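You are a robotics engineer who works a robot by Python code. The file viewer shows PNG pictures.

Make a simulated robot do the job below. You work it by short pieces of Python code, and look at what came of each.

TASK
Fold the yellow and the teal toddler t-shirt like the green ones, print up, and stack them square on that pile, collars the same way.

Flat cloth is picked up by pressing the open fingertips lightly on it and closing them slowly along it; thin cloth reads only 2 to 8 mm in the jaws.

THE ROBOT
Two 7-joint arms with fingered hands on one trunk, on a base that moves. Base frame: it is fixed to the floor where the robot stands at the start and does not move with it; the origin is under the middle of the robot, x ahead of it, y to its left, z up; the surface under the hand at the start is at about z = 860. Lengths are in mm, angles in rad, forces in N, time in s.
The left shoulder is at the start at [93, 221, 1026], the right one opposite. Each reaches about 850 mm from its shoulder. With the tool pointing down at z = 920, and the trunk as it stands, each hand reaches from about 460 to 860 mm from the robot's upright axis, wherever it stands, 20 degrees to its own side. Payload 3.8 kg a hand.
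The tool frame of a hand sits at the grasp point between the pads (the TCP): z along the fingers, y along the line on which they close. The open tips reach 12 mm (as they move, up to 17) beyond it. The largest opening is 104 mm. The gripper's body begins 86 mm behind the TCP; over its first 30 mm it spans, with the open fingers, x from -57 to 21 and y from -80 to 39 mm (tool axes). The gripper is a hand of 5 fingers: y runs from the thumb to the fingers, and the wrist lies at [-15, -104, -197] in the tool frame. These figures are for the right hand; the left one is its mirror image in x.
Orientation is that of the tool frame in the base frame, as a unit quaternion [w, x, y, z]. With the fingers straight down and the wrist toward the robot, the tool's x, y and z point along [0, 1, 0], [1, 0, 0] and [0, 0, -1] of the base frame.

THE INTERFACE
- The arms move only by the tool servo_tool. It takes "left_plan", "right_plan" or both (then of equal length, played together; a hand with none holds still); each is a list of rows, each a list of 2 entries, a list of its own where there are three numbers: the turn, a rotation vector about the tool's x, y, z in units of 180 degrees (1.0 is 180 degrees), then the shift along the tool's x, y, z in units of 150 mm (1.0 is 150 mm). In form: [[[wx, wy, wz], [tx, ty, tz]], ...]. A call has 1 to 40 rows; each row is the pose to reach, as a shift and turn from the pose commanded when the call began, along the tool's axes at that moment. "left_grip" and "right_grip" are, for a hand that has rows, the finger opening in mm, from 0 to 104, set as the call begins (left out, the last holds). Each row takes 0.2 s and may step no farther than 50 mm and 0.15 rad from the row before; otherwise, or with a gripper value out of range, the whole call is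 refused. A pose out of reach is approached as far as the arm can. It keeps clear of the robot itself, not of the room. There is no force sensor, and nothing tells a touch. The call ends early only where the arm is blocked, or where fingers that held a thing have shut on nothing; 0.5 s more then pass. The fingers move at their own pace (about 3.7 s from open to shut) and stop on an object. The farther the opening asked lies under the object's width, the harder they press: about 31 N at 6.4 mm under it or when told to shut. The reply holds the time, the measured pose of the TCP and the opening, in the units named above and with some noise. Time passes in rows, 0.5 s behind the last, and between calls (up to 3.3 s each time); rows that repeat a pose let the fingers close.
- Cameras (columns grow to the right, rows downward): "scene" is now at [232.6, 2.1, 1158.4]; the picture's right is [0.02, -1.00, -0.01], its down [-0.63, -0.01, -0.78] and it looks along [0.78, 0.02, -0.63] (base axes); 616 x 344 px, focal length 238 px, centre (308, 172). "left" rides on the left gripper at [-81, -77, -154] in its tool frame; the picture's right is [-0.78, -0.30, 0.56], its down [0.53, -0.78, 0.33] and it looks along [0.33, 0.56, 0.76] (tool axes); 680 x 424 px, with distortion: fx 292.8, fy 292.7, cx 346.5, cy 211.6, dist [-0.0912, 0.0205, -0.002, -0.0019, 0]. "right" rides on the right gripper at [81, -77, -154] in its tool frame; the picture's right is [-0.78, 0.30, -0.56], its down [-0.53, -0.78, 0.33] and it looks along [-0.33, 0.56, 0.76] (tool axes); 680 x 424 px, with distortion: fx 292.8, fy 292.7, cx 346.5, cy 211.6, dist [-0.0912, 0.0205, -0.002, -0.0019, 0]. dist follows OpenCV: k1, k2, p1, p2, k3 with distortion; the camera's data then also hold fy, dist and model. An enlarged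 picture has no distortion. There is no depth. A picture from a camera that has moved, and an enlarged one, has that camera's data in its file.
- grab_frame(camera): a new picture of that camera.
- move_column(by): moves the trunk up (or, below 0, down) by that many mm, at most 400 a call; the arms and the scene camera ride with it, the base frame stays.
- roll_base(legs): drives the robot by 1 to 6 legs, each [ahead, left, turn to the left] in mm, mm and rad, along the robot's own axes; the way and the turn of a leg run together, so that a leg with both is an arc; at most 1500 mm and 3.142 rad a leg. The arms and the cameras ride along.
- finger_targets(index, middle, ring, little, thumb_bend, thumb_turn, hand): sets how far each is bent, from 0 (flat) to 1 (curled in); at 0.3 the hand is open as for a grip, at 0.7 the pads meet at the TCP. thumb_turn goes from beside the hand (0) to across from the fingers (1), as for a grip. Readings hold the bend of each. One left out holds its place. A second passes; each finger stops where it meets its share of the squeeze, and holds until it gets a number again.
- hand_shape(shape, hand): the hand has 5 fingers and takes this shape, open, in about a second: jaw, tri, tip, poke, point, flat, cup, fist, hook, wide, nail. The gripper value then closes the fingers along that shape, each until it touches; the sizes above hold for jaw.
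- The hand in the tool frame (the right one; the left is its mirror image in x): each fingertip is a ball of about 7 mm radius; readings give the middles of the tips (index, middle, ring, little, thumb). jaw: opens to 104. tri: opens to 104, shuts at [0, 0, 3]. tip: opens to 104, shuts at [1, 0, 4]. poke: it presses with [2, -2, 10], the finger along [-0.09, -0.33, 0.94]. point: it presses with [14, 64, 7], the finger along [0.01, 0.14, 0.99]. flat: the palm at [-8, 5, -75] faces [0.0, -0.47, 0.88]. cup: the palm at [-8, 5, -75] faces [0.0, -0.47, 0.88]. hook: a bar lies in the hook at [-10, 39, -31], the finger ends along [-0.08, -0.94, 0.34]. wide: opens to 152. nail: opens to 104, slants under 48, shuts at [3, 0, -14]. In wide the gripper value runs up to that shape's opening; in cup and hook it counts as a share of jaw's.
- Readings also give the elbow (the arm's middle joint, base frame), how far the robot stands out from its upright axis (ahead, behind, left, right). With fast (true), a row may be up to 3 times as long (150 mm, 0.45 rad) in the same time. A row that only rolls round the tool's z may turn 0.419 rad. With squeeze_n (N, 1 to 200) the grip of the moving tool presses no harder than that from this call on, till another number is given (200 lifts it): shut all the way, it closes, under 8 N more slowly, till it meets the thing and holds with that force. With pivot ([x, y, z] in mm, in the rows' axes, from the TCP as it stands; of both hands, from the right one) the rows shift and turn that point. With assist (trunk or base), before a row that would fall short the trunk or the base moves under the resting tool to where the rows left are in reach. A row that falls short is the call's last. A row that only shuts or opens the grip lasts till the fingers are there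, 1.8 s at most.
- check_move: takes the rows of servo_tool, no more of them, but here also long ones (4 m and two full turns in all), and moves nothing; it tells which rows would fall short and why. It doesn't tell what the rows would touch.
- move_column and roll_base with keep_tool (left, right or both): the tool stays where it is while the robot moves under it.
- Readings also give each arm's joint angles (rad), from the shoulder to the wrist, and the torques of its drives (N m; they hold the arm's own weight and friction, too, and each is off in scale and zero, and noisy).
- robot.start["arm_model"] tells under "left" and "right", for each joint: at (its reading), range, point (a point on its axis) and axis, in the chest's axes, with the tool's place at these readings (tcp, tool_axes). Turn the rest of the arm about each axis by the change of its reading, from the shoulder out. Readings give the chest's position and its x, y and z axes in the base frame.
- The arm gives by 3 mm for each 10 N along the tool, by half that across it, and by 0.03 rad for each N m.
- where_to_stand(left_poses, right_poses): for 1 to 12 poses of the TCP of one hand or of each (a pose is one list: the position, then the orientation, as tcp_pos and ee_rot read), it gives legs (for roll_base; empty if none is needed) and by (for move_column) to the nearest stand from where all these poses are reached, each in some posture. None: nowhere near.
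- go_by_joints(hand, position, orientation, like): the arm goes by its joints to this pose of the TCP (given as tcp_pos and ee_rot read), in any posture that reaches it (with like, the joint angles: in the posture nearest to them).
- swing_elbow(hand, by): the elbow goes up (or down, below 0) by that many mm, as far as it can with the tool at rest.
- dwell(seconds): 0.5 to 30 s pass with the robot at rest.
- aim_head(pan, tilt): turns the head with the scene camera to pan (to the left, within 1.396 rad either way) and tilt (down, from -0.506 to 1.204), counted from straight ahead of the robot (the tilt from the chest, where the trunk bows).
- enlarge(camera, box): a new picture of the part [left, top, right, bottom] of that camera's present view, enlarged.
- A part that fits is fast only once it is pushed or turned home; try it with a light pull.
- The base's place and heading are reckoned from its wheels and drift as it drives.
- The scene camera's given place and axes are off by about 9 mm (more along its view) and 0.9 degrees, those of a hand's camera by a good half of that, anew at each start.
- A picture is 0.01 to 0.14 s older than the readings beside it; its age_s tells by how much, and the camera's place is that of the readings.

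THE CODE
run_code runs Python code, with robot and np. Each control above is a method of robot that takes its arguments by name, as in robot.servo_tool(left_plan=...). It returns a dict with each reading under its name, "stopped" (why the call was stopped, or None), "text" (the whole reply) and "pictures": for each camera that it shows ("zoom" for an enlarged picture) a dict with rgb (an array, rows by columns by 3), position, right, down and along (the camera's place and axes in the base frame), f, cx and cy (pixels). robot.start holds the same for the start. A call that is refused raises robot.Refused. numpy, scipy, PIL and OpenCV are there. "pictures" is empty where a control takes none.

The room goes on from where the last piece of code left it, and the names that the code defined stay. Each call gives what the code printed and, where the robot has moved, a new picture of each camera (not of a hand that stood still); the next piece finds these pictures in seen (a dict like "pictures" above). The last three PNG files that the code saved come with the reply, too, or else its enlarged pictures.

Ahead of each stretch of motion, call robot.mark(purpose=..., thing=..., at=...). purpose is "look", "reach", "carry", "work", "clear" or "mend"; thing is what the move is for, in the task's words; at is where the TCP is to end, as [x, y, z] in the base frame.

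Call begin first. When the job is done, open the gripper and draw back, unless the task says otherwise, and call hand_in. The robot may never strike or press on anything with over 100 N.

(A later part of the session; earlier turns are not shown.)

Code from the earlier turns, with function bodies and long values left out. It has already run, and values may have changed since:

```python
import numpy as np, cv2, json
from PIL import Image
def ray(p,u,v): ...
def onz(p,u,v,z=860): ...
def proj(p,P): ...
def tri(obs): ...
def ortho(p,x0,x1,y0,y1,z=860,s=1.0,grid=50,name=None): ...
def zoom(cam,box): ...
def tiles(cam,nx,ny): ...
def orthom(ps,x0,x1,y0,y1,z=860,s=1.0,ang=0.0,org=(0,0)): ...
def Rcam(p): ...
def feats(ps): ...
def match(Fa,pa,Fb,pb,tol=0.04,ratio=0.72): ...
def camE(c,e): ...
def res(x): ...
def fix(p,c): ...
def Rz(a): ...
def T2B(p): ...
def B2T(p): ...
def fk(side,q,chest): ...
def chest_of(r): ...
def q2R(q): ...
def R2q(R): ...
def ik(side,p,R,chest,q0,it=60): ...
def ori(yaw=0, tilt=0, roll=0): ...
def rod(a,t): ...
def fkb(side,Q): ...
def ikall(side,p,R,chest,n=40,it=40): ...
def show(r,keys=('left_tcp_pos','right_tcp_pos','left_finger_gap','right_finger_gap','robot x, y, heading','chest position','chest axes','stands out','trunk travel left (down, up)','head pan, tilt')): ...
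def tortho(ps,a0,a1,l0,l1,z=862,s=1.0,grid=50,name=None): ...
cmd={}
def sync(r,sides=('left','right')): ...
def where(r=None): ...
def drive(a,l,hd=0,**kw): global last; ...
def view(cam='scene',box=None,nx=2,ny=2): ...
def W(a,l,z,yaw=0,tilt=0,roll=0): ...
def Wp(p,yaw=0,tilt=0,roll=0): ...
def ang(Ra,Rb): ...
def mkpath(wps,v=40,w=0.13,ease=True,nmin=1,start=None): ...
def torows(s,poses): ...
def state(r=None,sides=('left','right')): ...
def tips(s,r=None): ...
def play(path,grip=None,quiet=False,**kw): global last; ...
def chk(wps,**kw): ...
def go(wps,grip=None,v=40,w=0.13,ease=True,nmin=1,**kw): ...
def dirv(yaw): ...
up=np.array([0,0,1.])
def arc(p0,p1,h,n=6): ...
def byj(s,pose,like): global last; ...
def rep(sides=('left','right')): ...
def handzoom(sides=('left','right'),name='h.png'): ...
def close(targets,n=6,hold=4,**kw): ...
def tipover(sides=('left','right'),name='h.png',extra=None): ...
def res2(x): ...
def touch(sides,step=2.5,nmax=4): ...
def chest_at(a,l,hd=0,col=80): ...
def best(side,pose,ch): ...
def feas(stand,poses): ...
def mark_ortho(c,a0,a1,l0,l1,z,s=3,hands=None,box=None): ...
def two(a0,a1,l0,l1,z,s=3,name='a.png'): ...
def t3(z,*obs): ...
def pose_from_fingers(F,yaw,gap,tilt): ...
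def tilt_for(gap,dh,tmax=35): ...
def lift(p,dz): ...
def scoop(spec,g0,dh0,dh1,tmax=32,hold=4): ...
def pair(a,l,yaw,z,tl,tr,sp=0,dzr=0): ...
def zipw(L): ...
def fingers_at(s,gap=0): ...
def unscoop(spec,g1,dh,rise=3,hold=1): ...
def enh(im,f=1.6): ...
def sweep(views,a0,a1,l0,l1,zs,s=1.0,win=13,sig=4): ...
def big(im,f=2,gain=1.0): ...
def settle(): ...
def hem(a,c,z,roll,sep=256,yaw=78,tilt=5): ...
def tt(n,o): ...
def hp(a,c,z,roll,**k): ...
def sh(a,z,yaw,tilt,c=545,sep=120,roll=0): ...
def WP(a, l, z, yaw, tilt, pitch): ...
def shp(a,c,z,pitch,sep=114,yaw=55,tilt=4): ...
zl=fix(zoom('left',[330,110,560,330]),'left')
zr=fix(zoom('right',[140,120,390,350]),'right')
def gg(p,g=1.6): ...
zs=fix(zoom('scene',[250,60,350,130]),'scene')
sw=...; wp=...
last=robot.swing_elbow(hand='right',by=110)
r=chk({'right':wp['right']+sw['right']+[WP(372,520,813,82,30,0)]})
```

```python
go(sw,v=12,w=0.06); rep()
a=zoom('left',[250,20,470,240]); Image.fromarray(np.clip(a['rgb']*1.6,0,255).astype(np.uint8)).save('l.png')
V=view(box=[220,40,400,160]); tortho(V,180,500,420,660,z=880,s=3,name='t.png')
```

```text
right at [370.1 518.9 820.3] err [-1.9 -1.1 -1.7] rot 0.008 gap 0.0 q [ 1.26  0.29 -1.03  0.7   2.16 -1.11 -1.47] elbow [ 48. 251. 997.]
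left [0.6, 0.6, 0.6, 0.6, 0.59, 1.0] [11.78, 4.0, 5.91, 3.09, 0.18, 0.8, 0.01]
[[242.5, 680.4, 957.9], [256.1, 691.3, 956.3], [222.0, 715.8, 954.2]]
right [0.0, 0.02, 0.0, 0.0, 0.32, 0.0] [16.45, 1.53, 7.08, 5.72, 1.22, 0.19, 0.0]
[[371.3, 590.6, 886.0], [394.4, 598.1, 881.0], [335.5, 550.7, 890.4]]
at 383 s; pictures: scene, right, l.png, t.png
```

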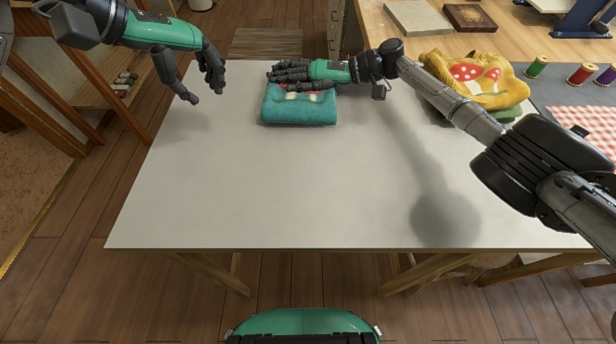

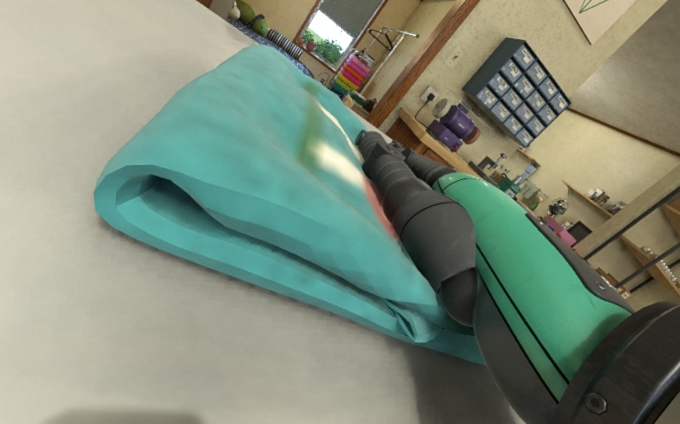

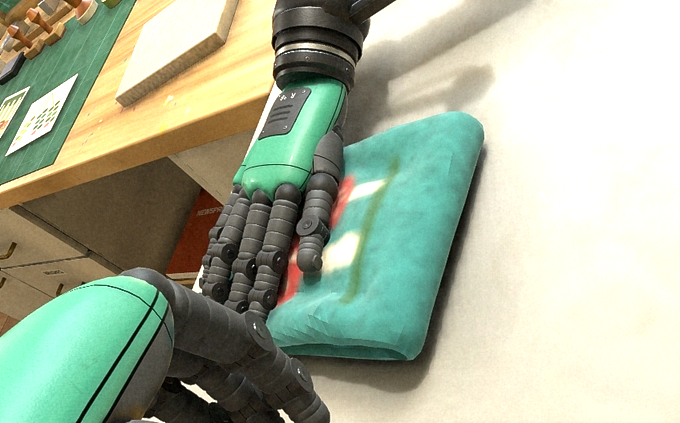

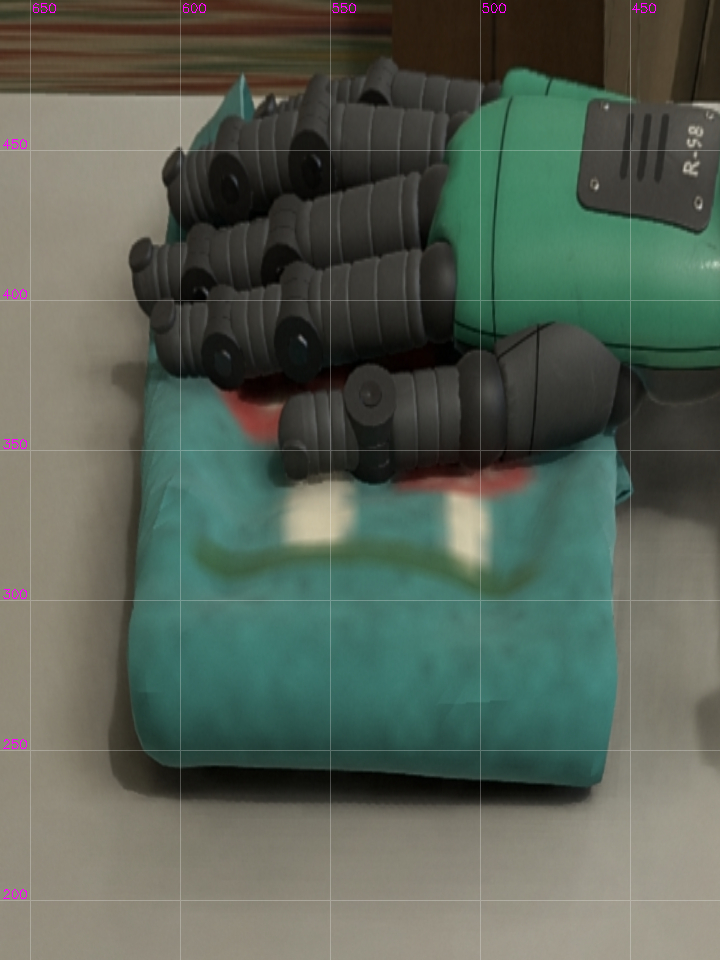

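```python
wp={'right':[WP(386,527,820,82,30,0),WP(388,528,812,82,30,-1)]}
r=chk(wp)
if 'every row' in r['text']:
    go(wp,v=7,w=0.06); rep()
    robot.mark(purpose='reach',thing='teal t-shirt, fold end',at=list(T2B([245,470,940])))
    go({'right':[WP(384,524,850,82,30,0),WP(320,490,905,76,24,0),W(245,455,940,62,10,0)]},v=30,w=0.12)
V=view(box=[220,40,400,160]); tortho(V,180,500,420,660,z=880,s=3,name='t.png')
```

```text
3 rows: every row is in reach
right fingertips at the last pose, as now bent (base frame): [[900.0, 204.0, 876.0], [924.0, 203.0, 875.0], [939.0, 183.0, 880.0], [945.0, 151.0, 880.0], [852.0, 180.0, 877.0]]
right at [386.5 527.3 811.7] err [-1.5 -0.7 -0.3] rot 0.006 gap 0.0 q [ 1.3   0.17 -1.    0.48  2.16 -1.15 -1.61] elbow [  58.  286. 1007.]
left [0.6, 0.6, 0.6, 0.6, 0.59, 1.0] [11.43, 4.49, 5.89, 2.98, 0.2, 0.83, 0.0]
[[242.2, 680.5, 958.1], [255.8, 691.4, 956.5], [221.7, 715.9, 954.4]]
right [0.0, 0.01, 0.0, 0.0, 0.32, 0.0] [15.83, 1.6, 4.17, 5.31, 0.64, 0.33, -0.02]
[[384.4, 598.6, 877.8], [406.9, 607.5, 876.3], [348.0, 558.3, 881.6]]
right at [244.6 454.  938.6] err [-0.4 -1.  -1.4] rot 0.004 gap 0.0 q [ 1.52  0.98 -1.32  1.92  1.63 -0.87 -0.21] elbow [ -29.   85. 1085.]
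at 387 s; pictures: scene, right, t.png
```

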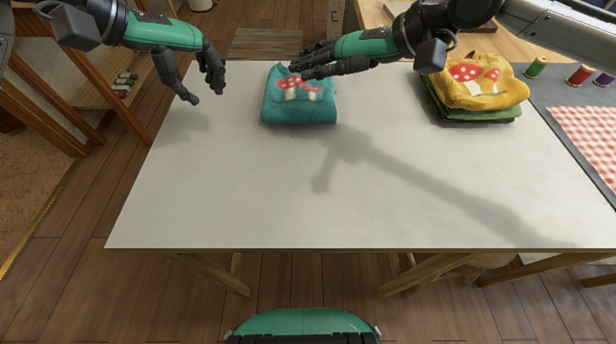

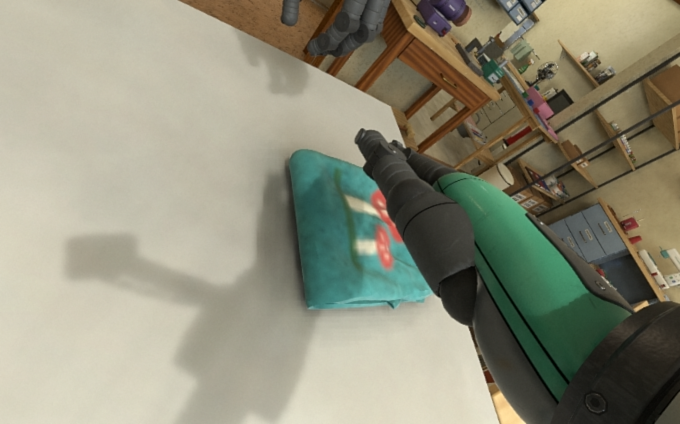

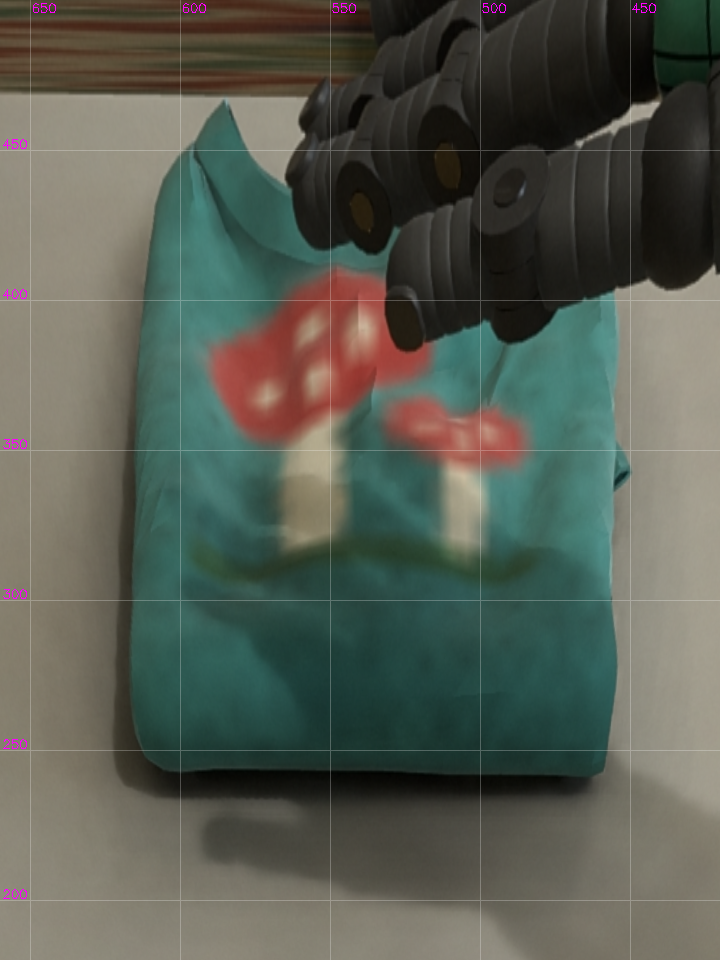

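```python
last=robot.hand_shape(shape='jaw',hand='right')
t0=tilt_for(42,16,30); print(t0)
FL=np.array([272,594,916.]); FR=np.array([271,478,916.])
wp={'left':[pose_from_fingers(FL+[-5,35,30],-44,42,12),pose_from_fingers(FL,-40,42,t0)],'right':[pose_from_fingers(FR+[-3,-8,20],50,42,14),pose_from_fingers(FR,40,42,t0)]}
r=chk(wp)
if 'every row' in r['text']: go(wp,grip=42,v=12,w=0.05,nmin=11)
rep()
two(200,470,430,660,878,s=2.8,name='a.png')
```

```text
17.672238258521936
5 rows: every row is in reach
left fingertips at the last pose, as now bent (base frame): [[784.0, 247.0, 913.0], [800.0, 254.0, 912.0], [815.0, 262.0, 915.0], [827.0, 271.0, 928.0], [772.0, 284.0, 901.0]]
right fingertips at the last pose, as now bent (base frame): [[772.0, 149.0, 924.0], [780.0, 134.0, 924.0], [791.0, 120.0, 933.0], [783.0, 99.0, 949.0], [672.0, 120.0, 890.0]]
left at [250.7 611.5 910. ] err [ 0.1 -0.4 -1.3] rot 0.005 gap 43.4 q [ 0.6   0.59 -0.41  2.12  0.8  -1.2   0.06] elbow [-84. 905. 904.]
right at [248.5 459.7 910.3] err [-1.1 -0.4 -1. ] rot 0.008 gap 40.3 q [ 1.42  1.04 -1.38  2.12  0.94 -0.71  0.56] elbow [ -48.   73. 1070.]
left [0.54, 0.54, 0.54, 0.54, 0.52, 1.0] [10.56, 2.76, 5.3, 5.09, -0.07, 0.93, 0.04]
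[[267.9, 588.5, 916.4], [280.1, 602.3, 914.4], [230.7, 627.8, 898.2]]
right [0.54, 0.54, 0.54, 0.53, 0.56, 1.0] [10.74, 2.67, 11.12, 2.35, -0.32, 1.05, 0.03]
[[266.3, 482.4, 914.9], [276.9, 469.7, 914.6], [228.3, 442.8, 898.8]]
at 390 s; pictures: scene, right, left, a.png
```

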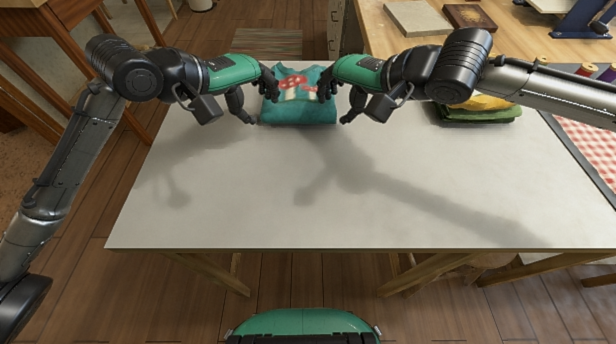

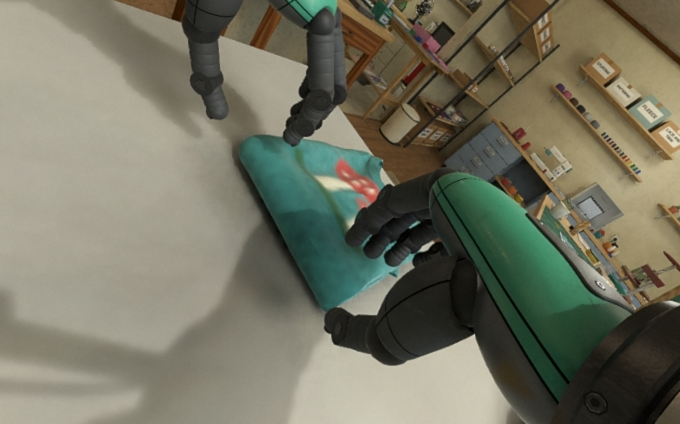

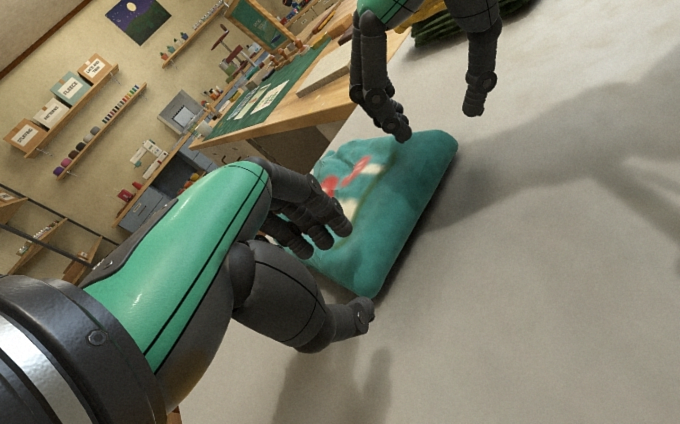

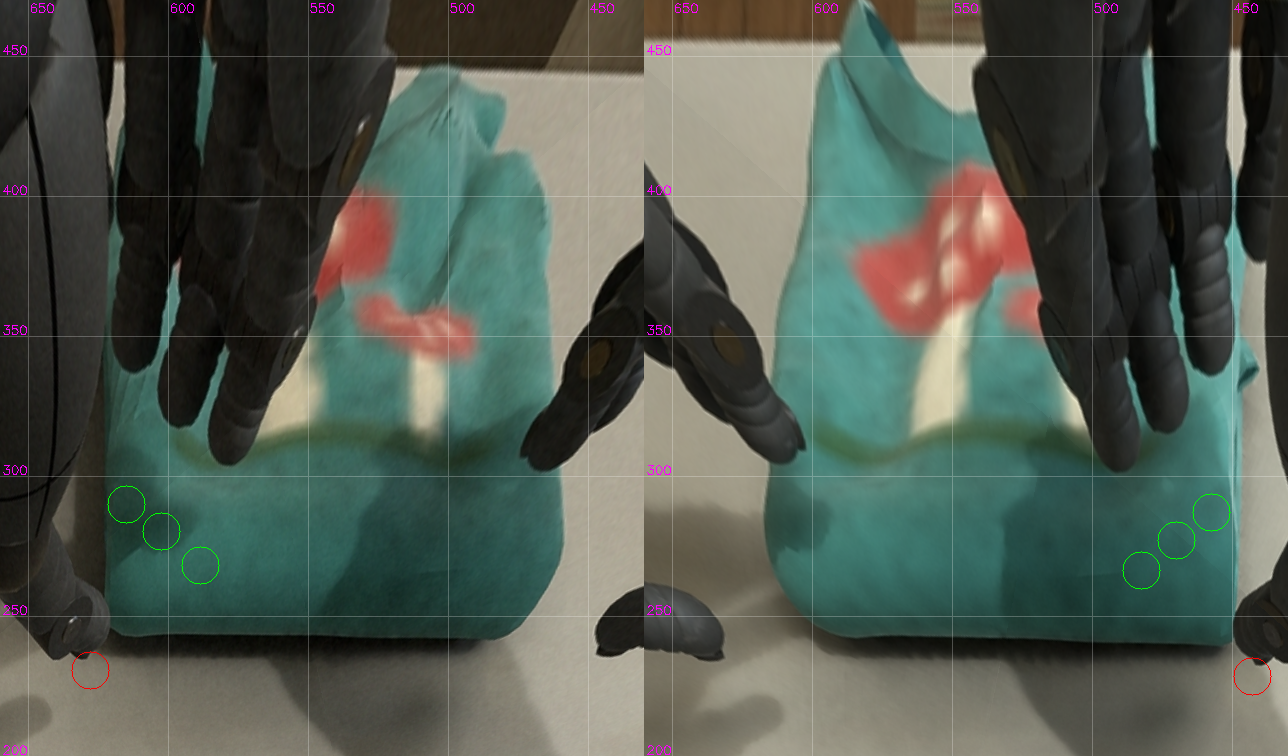

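```python
last=robot.swing_elbow(hand='left',by=90); state(sides=['left'])
FL=np.array([271,591,883.]); FR=np.array([271,481,883.])
go({'left':[pose_from_fingers(FL,-40,42,t0)],'right':[pose_from_fingers(FR,40,42,t0)]},v=10,quiet=True)
settle()
handzoom()
```

```text
left at [250.5 611.6 909.8] err [-0.2 -0.3 -1.5] rot 0.007 gap 43.4 q [ 0.95  0.94 -0.85  2.12  0.93 -0.9   0.34] elbow [-65. 976. 997.]
{'left': (-0.1, 879.0, 8.45), 'right': (1.3, 877.2, 9.7)}
left at [248.5 609.8 879. ] err [-1.1  0.9  3.2] rot 0.008 gap 42.9 q [ 0.89  0.93 -0.88  2.1   0.86 -0.85  0.33] elbow [-71. 973. 986.]
right at [247.4 462.4 877.2] err [-2.2 -0.7  1.4] rot 0.009 gap 43.2 q [ 1.37  1.02 -1.43  2.1   0.83 -0.66  0.61] elbow [ -47.   77. 1059.]
left [0.54, 0.54, 0.54, 0.54, 0.54, 1.0] [8.45, 2.88, 4.19, 1.92, 0.05, 0.26, -0.03]
[[265.4, 586.7, 885.3], [277.8, 600.4, 883.4], [228.8, 626.7, 868.0]]
right [0.54, 0.54, 0.54, 0.53, 0.51, 1.0] [9.7, 3.37, 7.69, 2.94, 0.13, 0.37, -0.01]
[[265.2, 485.1, 881.7], [275.8, 472.4, 881.4], [228.2, 444.3, 867.0]]
at 394 s; pictures: scene, right, left, h.png
```

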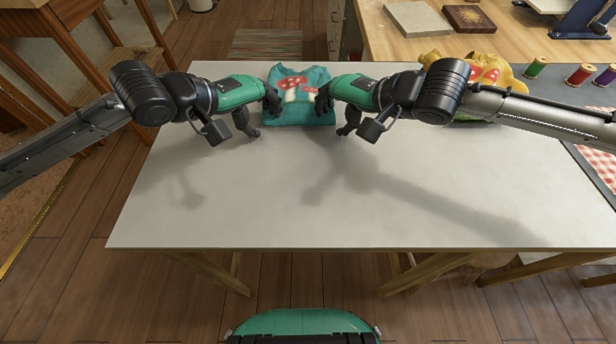

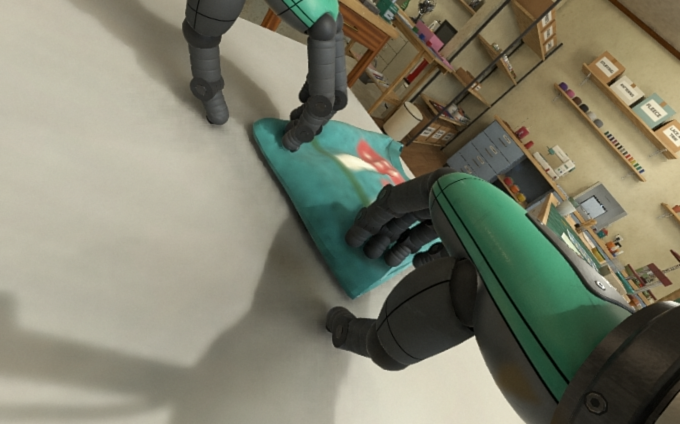

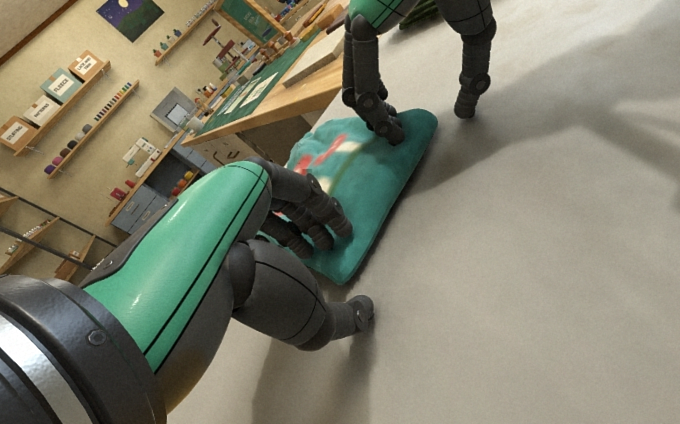

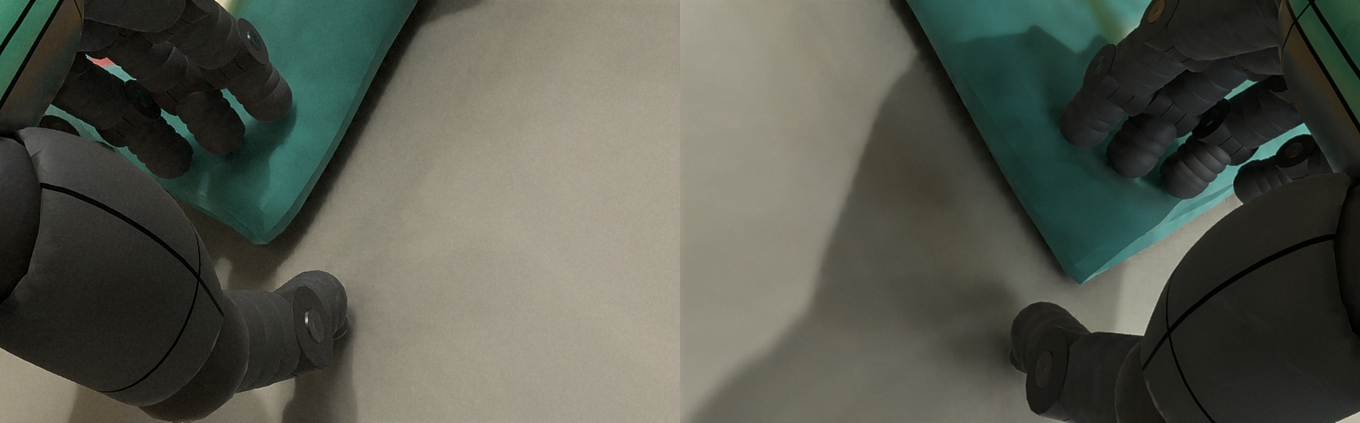

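```python
robot.mark(purpose='carry',thing='folded teal t-shirt',at=list(T2B([285,160,950])))
scoop({'left':([271,591,882.5],-40),'right':([271,481,881],40)},42,16,13,30)
go({s:[lift(cmd[s],25)] for s in cmd},v=12)
rep(); handzoom()
```

```text
left at [264.  596.4 878.4] err [-0.8  0.2 -1.1] rot 0.008 gap 0.0 q [ 0.75  0.92 -0.83  2.09  0.69 -0.58  0.38] elbow [-90. 973. 968.]
right at [262.9 475.3 877.2] err [-1.9 -0.5 -0.8] rot 0.004 gap 0.0 q [ 1.17  1.03 -1.32  2.09  0.46 -0.46  0.82] elbow [ -63.   75. 1030.]
left at [264.7 596.1 902.9] err [-0.2 -0.1 -1.6] rot 0.009 gap 0.0 q [ 0.79  0.93 -0.81  2.12  0.74 -0.63  0.39] elbow [-84. 974. 975.]
right at [263.6 475.6 901.3] err [-1.2 -0.2 -1.7] rot 0.006 gap 0.0 q [ 1.23  1.04 -1.32  2.12  0.55 -0.5   0.78] elbow [ -59.   72. 1041.]
left [0.71, 0.69, 0.72, 0.72, 0.7, 1.0] [10.83, 4.08, 7.31, 3.69, -0.12, 0.97, 0.01]
[[262.4, 589.0, 899.9], [278.7, 600.6, 898.8], [265.7, 595.1, 899.4]]
right [0.7, 0.7, 0.72, 0.72, 0.69, 1.0] [11.26, 3.73, 10.99, 3.55, -0.23, 0.78, -0.03]
[[264.5, 484.6, 899.1], [276.1, 470.8, 897.7], [256.6, 470.7, 893.3]]
at 398 s; pictures: scene, right, left, h.png
```

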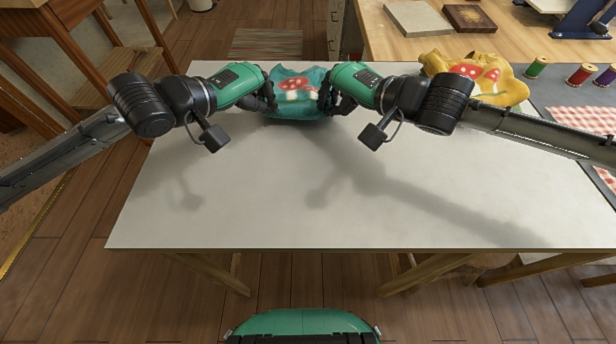

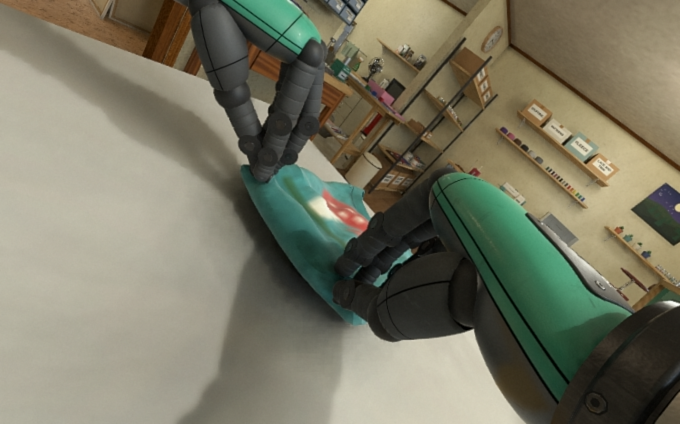

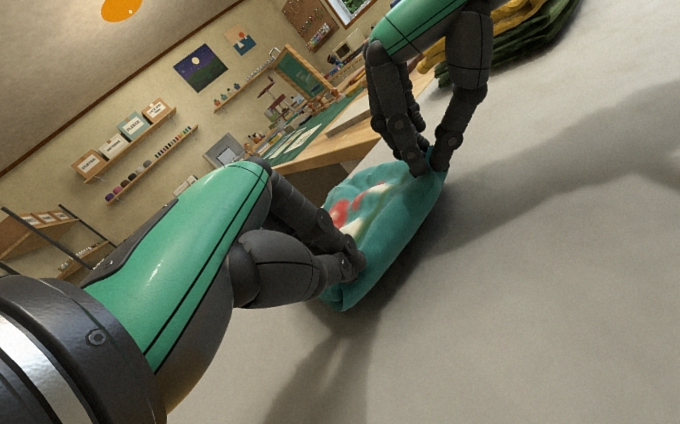

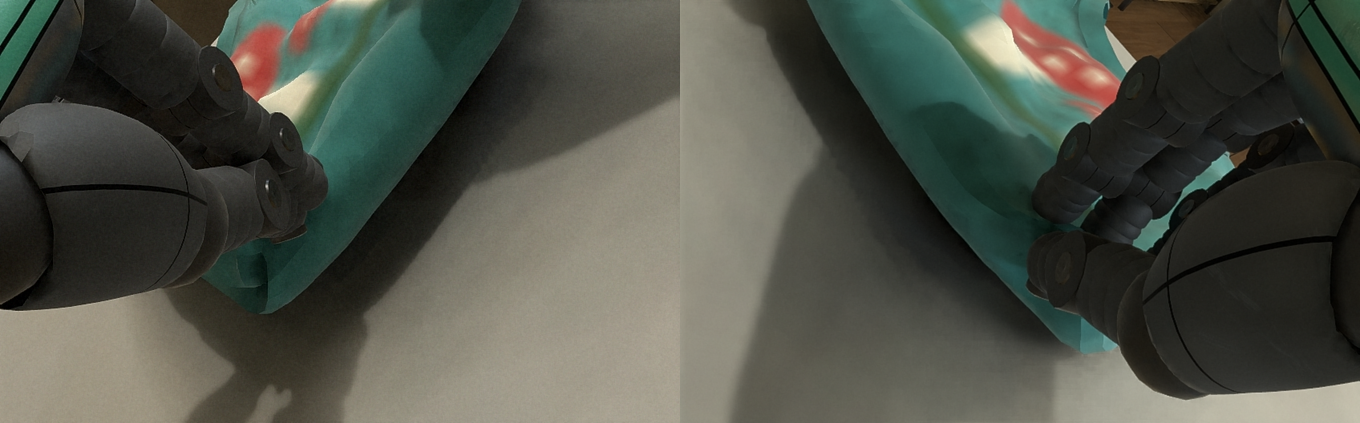

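```python
z1=fix(zoom('right',[215,120,325,220]),'right'); z2=fix(zoom('left',[380,125,480,215]),'left'); z3=fix(zoom('scene',[235,70,365,135]),'scene')
Image.fromarray(gg(z1,2)).save('r.png'); Image.fromarray(gg(z2,2.4)).save('l.png'); Image.fromarray(gg(z3,2.2)).save('s.png')
```

```text
at 398 s; pictures: r.png, l.png, s.png
```

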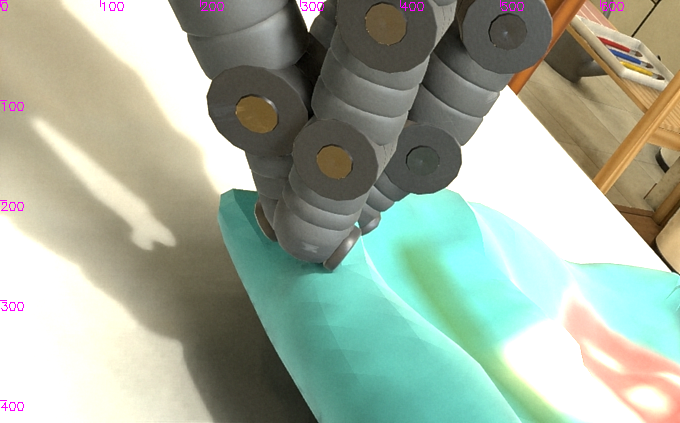

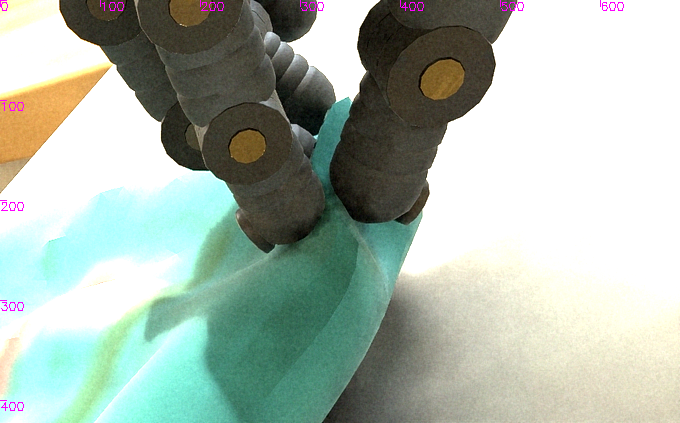

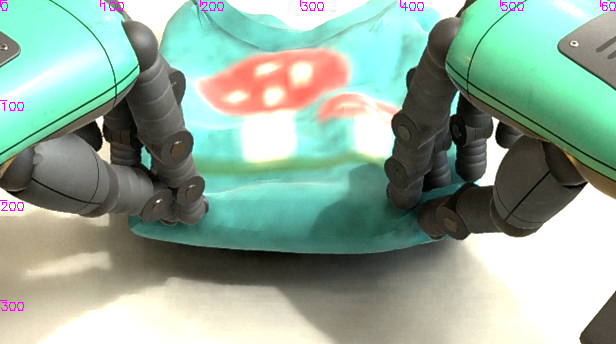

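```python
z4=fix(zoom('left',[280,230,400,330]),'left'); z5=fix(zoom('right',[300,250,400,340]),'right')
Image.fromarray(gg(z4,3)).save('l.png'); Image.fromarray(gg(z5,2.4)).save('r.png')
tt('left corner (right cam+scene)',[(z1,222,192),(z3,130,226)])
tt('right corner (left cam+scene)',[(z2,420,220),(z3,442,238)])
print(last['left_fingertips'],last['right_fingertips'])
```

```text
left corner (right cam+scene) [275. 613. 876.] [1.0, 1.0]
right corner (left cam+scene) [275. 472. 871.] [0.4, 0.4]
[[-6.9, 1.0, 4.1], [12.5, 4.8, 7.4], [28.5, -0.3, 0.3], [42.3, 0.7, -12.2], [-0.1, -0.5, 3.7]] [[6.3, 4.5, 5.1], [-11.7, 3.8, 6.3], [-27.7, 0.1, 1.1], [-42.9, 1.1, -12.0], [0.8, -11.4, 2.7]]
at 398 s; pictures: l.png, r.png
```

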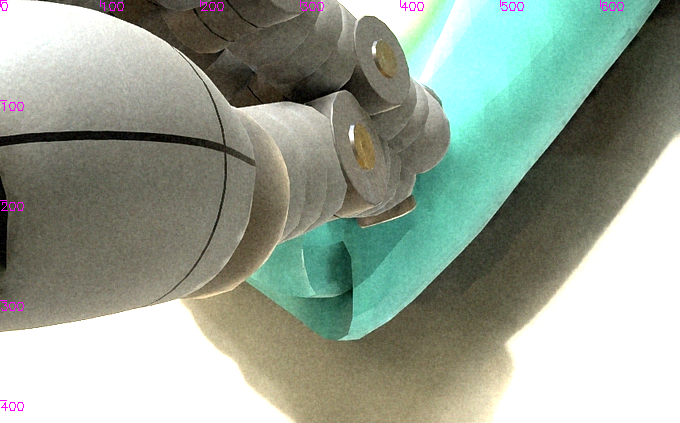

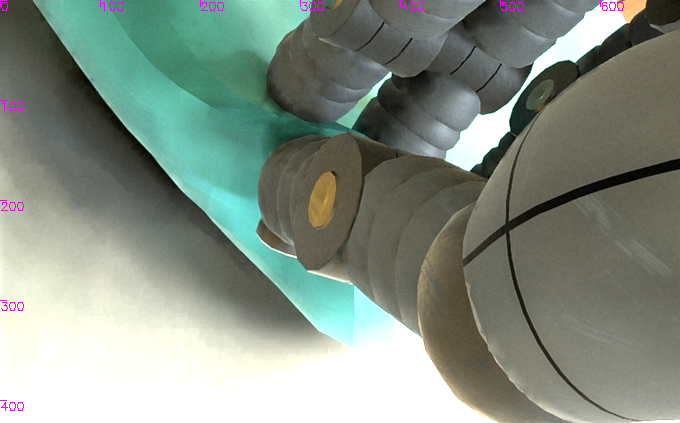

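```python
go({s:[(cmd[s][0]+up*30+(T2B([6,0,0])-T2B([0,0,0])),cmd[s][1])] for s in cmd},v=10)
z1=fix(zoom('right',[200,110,400,350]),'right'); z2=fix(zoom('left',[290,115,490,345]),'left'); z3=fix(zoom('scene',[235,55,365,135]),'scene')
Image.fromarray(gg(z1,1.8)).save('r.png'); Image.fromarray(gg(z2,2.2)).save('l.png'); Image.fromarray(gg(z3,1.9)).save('s.png')
```

```text
left at [270.5 596.1 934.1] err [-0.3 -0.1 -0.4] rot 0.009 gap 0.0 q [ 0.89  0.94 -0.82  2.13  0.81 -0.69  0.39] elbow [-71. 976. 987.]
right at [270.1 475.6 932.1] err [-0.7 -0.2 -0.9] rot 0.006 gap 0.0 q [ 1.35  1.05 -1.35  2.12  0.67 -0.52  0.75] elbow [ -53.   72. 1059.]
at 400 s; pictures: scene, right, left, r.png, l.png, s.png
```

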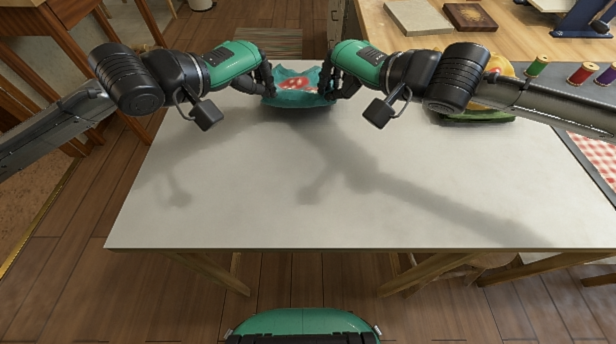

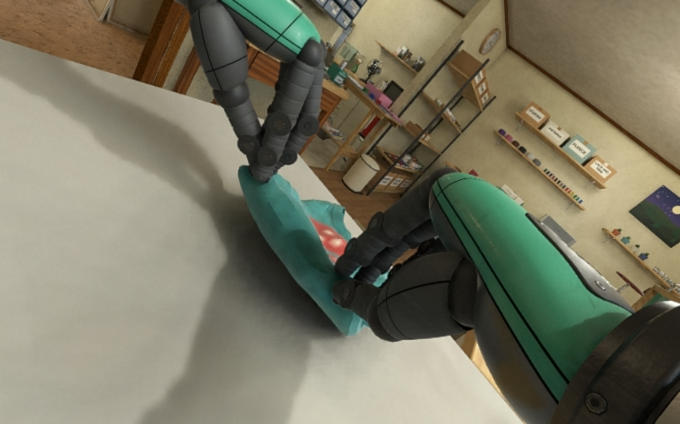

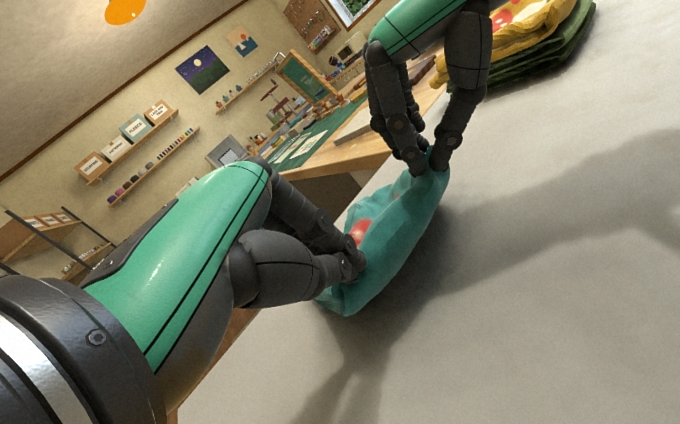

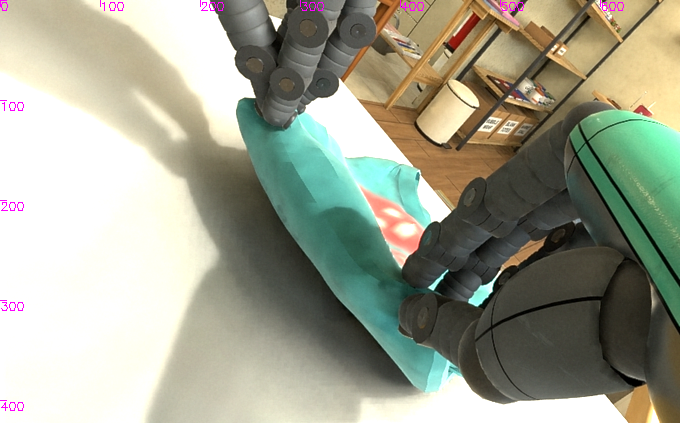

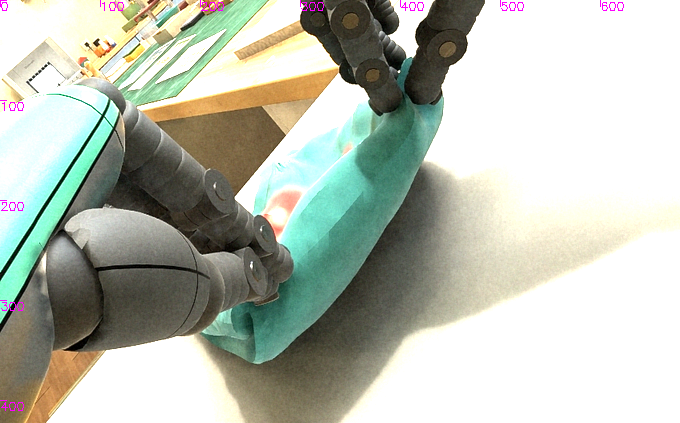

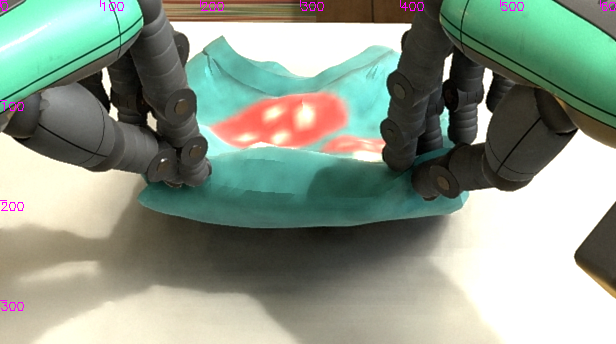

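```python
robot.mark(purpose='mend',thing='folded teal t-shirt, grip under the fold',at=list(T2B([262,478,892])))
F0=fingers_at('right'); print(F0)
rows=[]
n=9
for i in range(1,n+3):
    f=min(1,i/n); g=48*f
    rows.append(pose_from_fingers(F0+np.array([-6,-3,-4])*f,40,g,30+8*f))
r=chk({'right':[rows[-1]]})
if 'every row' in r['text']: play({'right':rows},grip=48)
rep()
z2=fix(zoom('left',[290,100,520,345]),'left'); z1=fix(zoom('right',[200,110,420,380]),'right'); z3=fix(zoom('scene',[235,55,365,135]),'scene')
Image.fromarray(gg(z1,1.8)).save('r.png'); Image.fromarray(gg(z2,2.2)).save('l.png'); Image.fromarray(gg(z3,1.9)).save('s.png')
```

```text
[277. 481. 933.]
3 rows: every row is in reach
right fingertips at the last pose, as now bent (base frame): [[727.0, 135.0, 911.0], [732.0, 118.0, 909.0], [731.0, 100.0, 911.0], [729.0, 84.0, 922.0], [715.0, 126.0, 903.0]]
right at [249.4 459.8 911.4] err [-1.  -0.9 -1.7] rot 0.003 gap 48.6 q [ 1.03  1.15 -1.18  2.2   0.25 -0.37  0.99] elbow [ -96.   56. 1032.]
left [0.71, 0.69, 0.72, 0.72, 0.7, 1.0] [10.72, 3.55, 7.54, 3.12, -0.25, 1.03, 0.01]
[[268.4, 589.1, 930.7], [284.7, 600.7, 929.6], [272.2, 597.3, 930.7]]
right [0.51, 0.52, 0.51, 0.51, 0.52, 1.0] [9.8, 5.33, 10.93, 3.93, -0.4, 0.82, 0.11]
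[[266.0, 481.9, 927.7], [277.5, 468.8, 927.2], [231.6, 445.4, 889.6]]
at 404 s; pictures: scene, right, r.png, l.png, s.png
```

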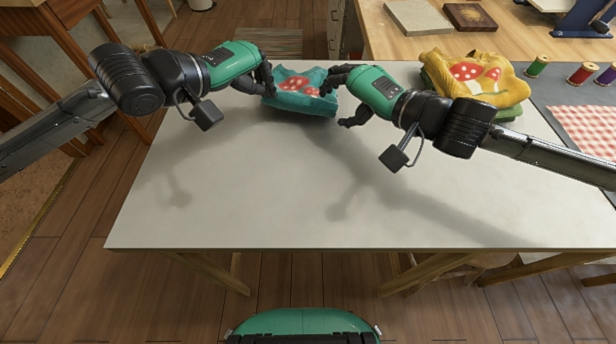

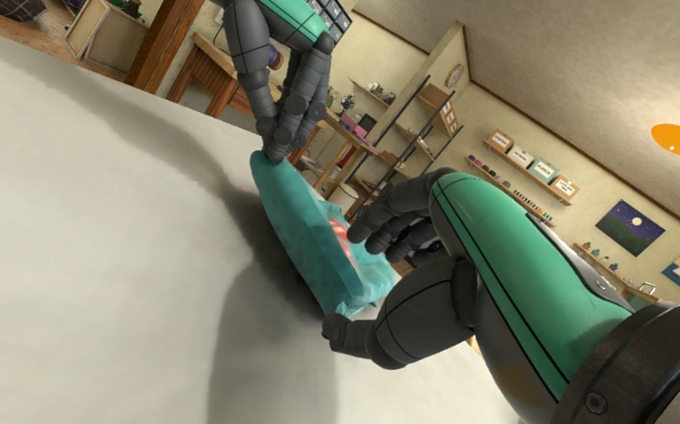

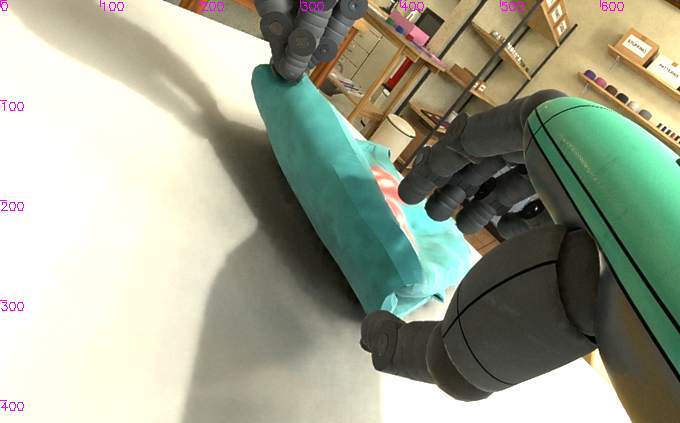

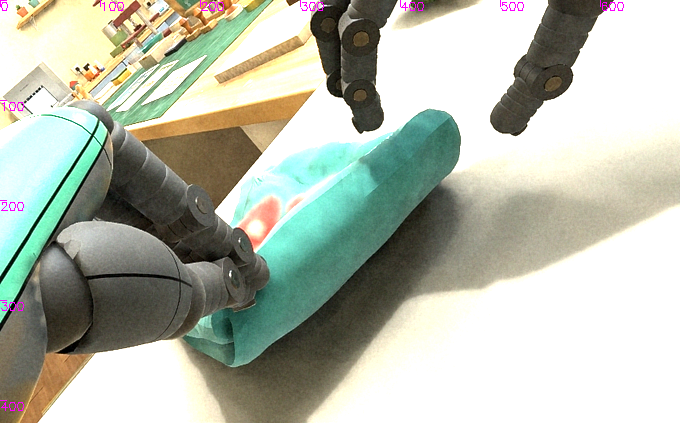

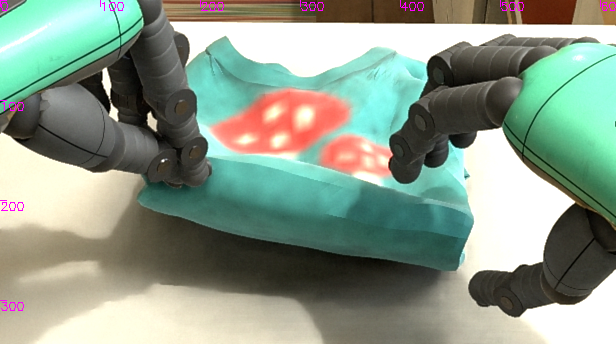

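```python
tt('R corner low (left+scene)',[(z2,456,165),(z3,458,270)])
tt('R corner low (right+scene)',[(z1,378,312),(z3,458,270)])
tt('R corner low (both)',[(z2,456,165),(z1,378,312)])
tt('R corner top (left+scene)',[(z2,445,112),(z3,471,212)])
tt('R corner top (right+scene)',[(z1,420,280),(z3,471,212)])
tt('L corner low (left+scene)',[(z2,233,366),(z3,140,207)])
tt('thumb R',[(z2,508,118),(z3,487,288),(z1,378,330)])
tt('index R',[(z2,367,117),(z3,403,168),(z1,415,192)])
z6=fix(zoom('left',[420,150,500,215]),'left'); Image.fromarray(gg(z6,1.5)).save('l.png')
z7=fix(zoom('right',[290,260,400,345]),'right'); Image.fromarray(gg(z7,1.5)).save('r.png')
```

```text
R corner low (left+scene) [283. 456. 855.] [0.3, 0.3]
R corner low (right+scene) [274. 457. 866.] [1.3, 1.3]
R corner low (both) [282. 458. 859.] [2.4, 2.4]
R corner top (left+scene) [273. 455. 897.] [4.0, 4.0]
R corner top (right+scene) [287. 453. 890.] [0.0, 0.0]
L corner low (left+scene) [306. 619. 881.] [2.5, 2.5]
thumb R [247. 447. 878.] [0.4, 0.3, 0.4]
index R [284. 487. 921.] [0.3, 2.5, 2.3]
at 408 s; pictures: l.png, r.png
```

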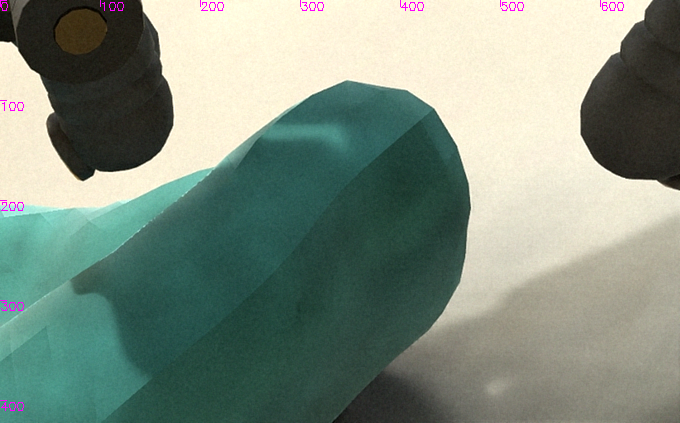

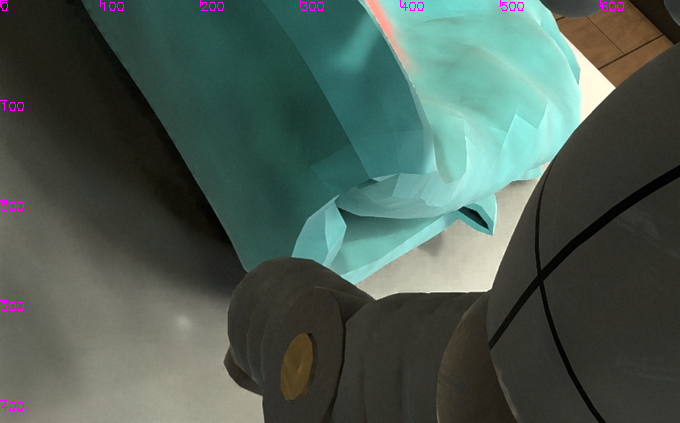

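```python
def pose_from_thumb(Tm,yaw,gap,tilt):
    R=ori(yaw,tilt); return Wp(np.array(Tm,float)-R@np.array([0,-(gap/2+7),3.]),yaw,tilt)
pl=(cmd['left'][0]+up*22+(T2B([4,0,0])-T2B([0,0,0])),cmd['left'][1])
wp={'left':[pl],'right':[pose_from_thumb([232,446,872],38,52,45)]}
r=chk({'left':[pl,pl],'right':wp['right']+[pose_from_thumb([283,474,872],38,52,45)]})
if 'every row' in r['text']: go(wp,grip={'right':52},v=8,w=0.05)
rep()
z2=fix(zoom('left',[290,100,520,345]),'left'); z1=fix(zoom('right',[200,110,420,380]),'right'); z3=fix(zoom('scene',[235,55,365,135]),'scene')
Image.fromarray(gg(z1,1.8)).save('r.png'); Image.fromarray(gg(z2,1.8)).save('l.png'); Image.fromarray(gg(z3,1.6)).save('s.png')
```

```text
4 rows: every row is in reach
left fingertips at the last pose, as now bent (base frame): [[792.0, 238.0, 952.0], [811.0, 242.0, 952.0], [822.0, 256.0, 955.0], [833.0, 268.0, 966.0], [799.0, 244.0, 952.0]]
right fingertips at the last pose, as now bent (base frame): [[800.0, 145.0, 915.0], [805.0, 129.0, 915.0], [807.0, 113.0, 918.0], [804.0, 97.0, 928.0], [758.0, 127.0, 871.0]]
left at [274.8 596.  955.7] err [-0.1 -0.2 -0.8] rot 0.01 gap 0.0 q [ 0.94  0.93 -0.8   2.12  0.86 -0.73  0.38] elbow [-64. 974. 994.]
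right at [248.2 457.5 895.8] err [-0.5 -1.5 -1.7] rot 0.007 gap 52.0 q [ 0.67  1.08 -0.91  2.19 -0.15 -0.31  1.19] elbow [-121.   64.  988.]
left [0.71, 0.69, 0.72, 0.72, 0.7, 1.0] [11.04, 3.72, 7.9, 2.81, -0.31, 0.98, 0.02]
[[272.5, 588.8, 952.7], [288.8, 600.5, 951.5], [276.3, 597.0, 952.7]]
right [0.5, 0.5, 0.5, 0.5, 0.5, 1.0] [9.37, 6.9, 9.7, 6.05, -0.22, 0.45, 0.02]
[[265.2, 478.3, 916.5], [274.9, 464.4, 915.5], [231.0, 444.1, 869.5]]
at 415 s; pictures: scene, right, left, r.png, l.png, s.png
```

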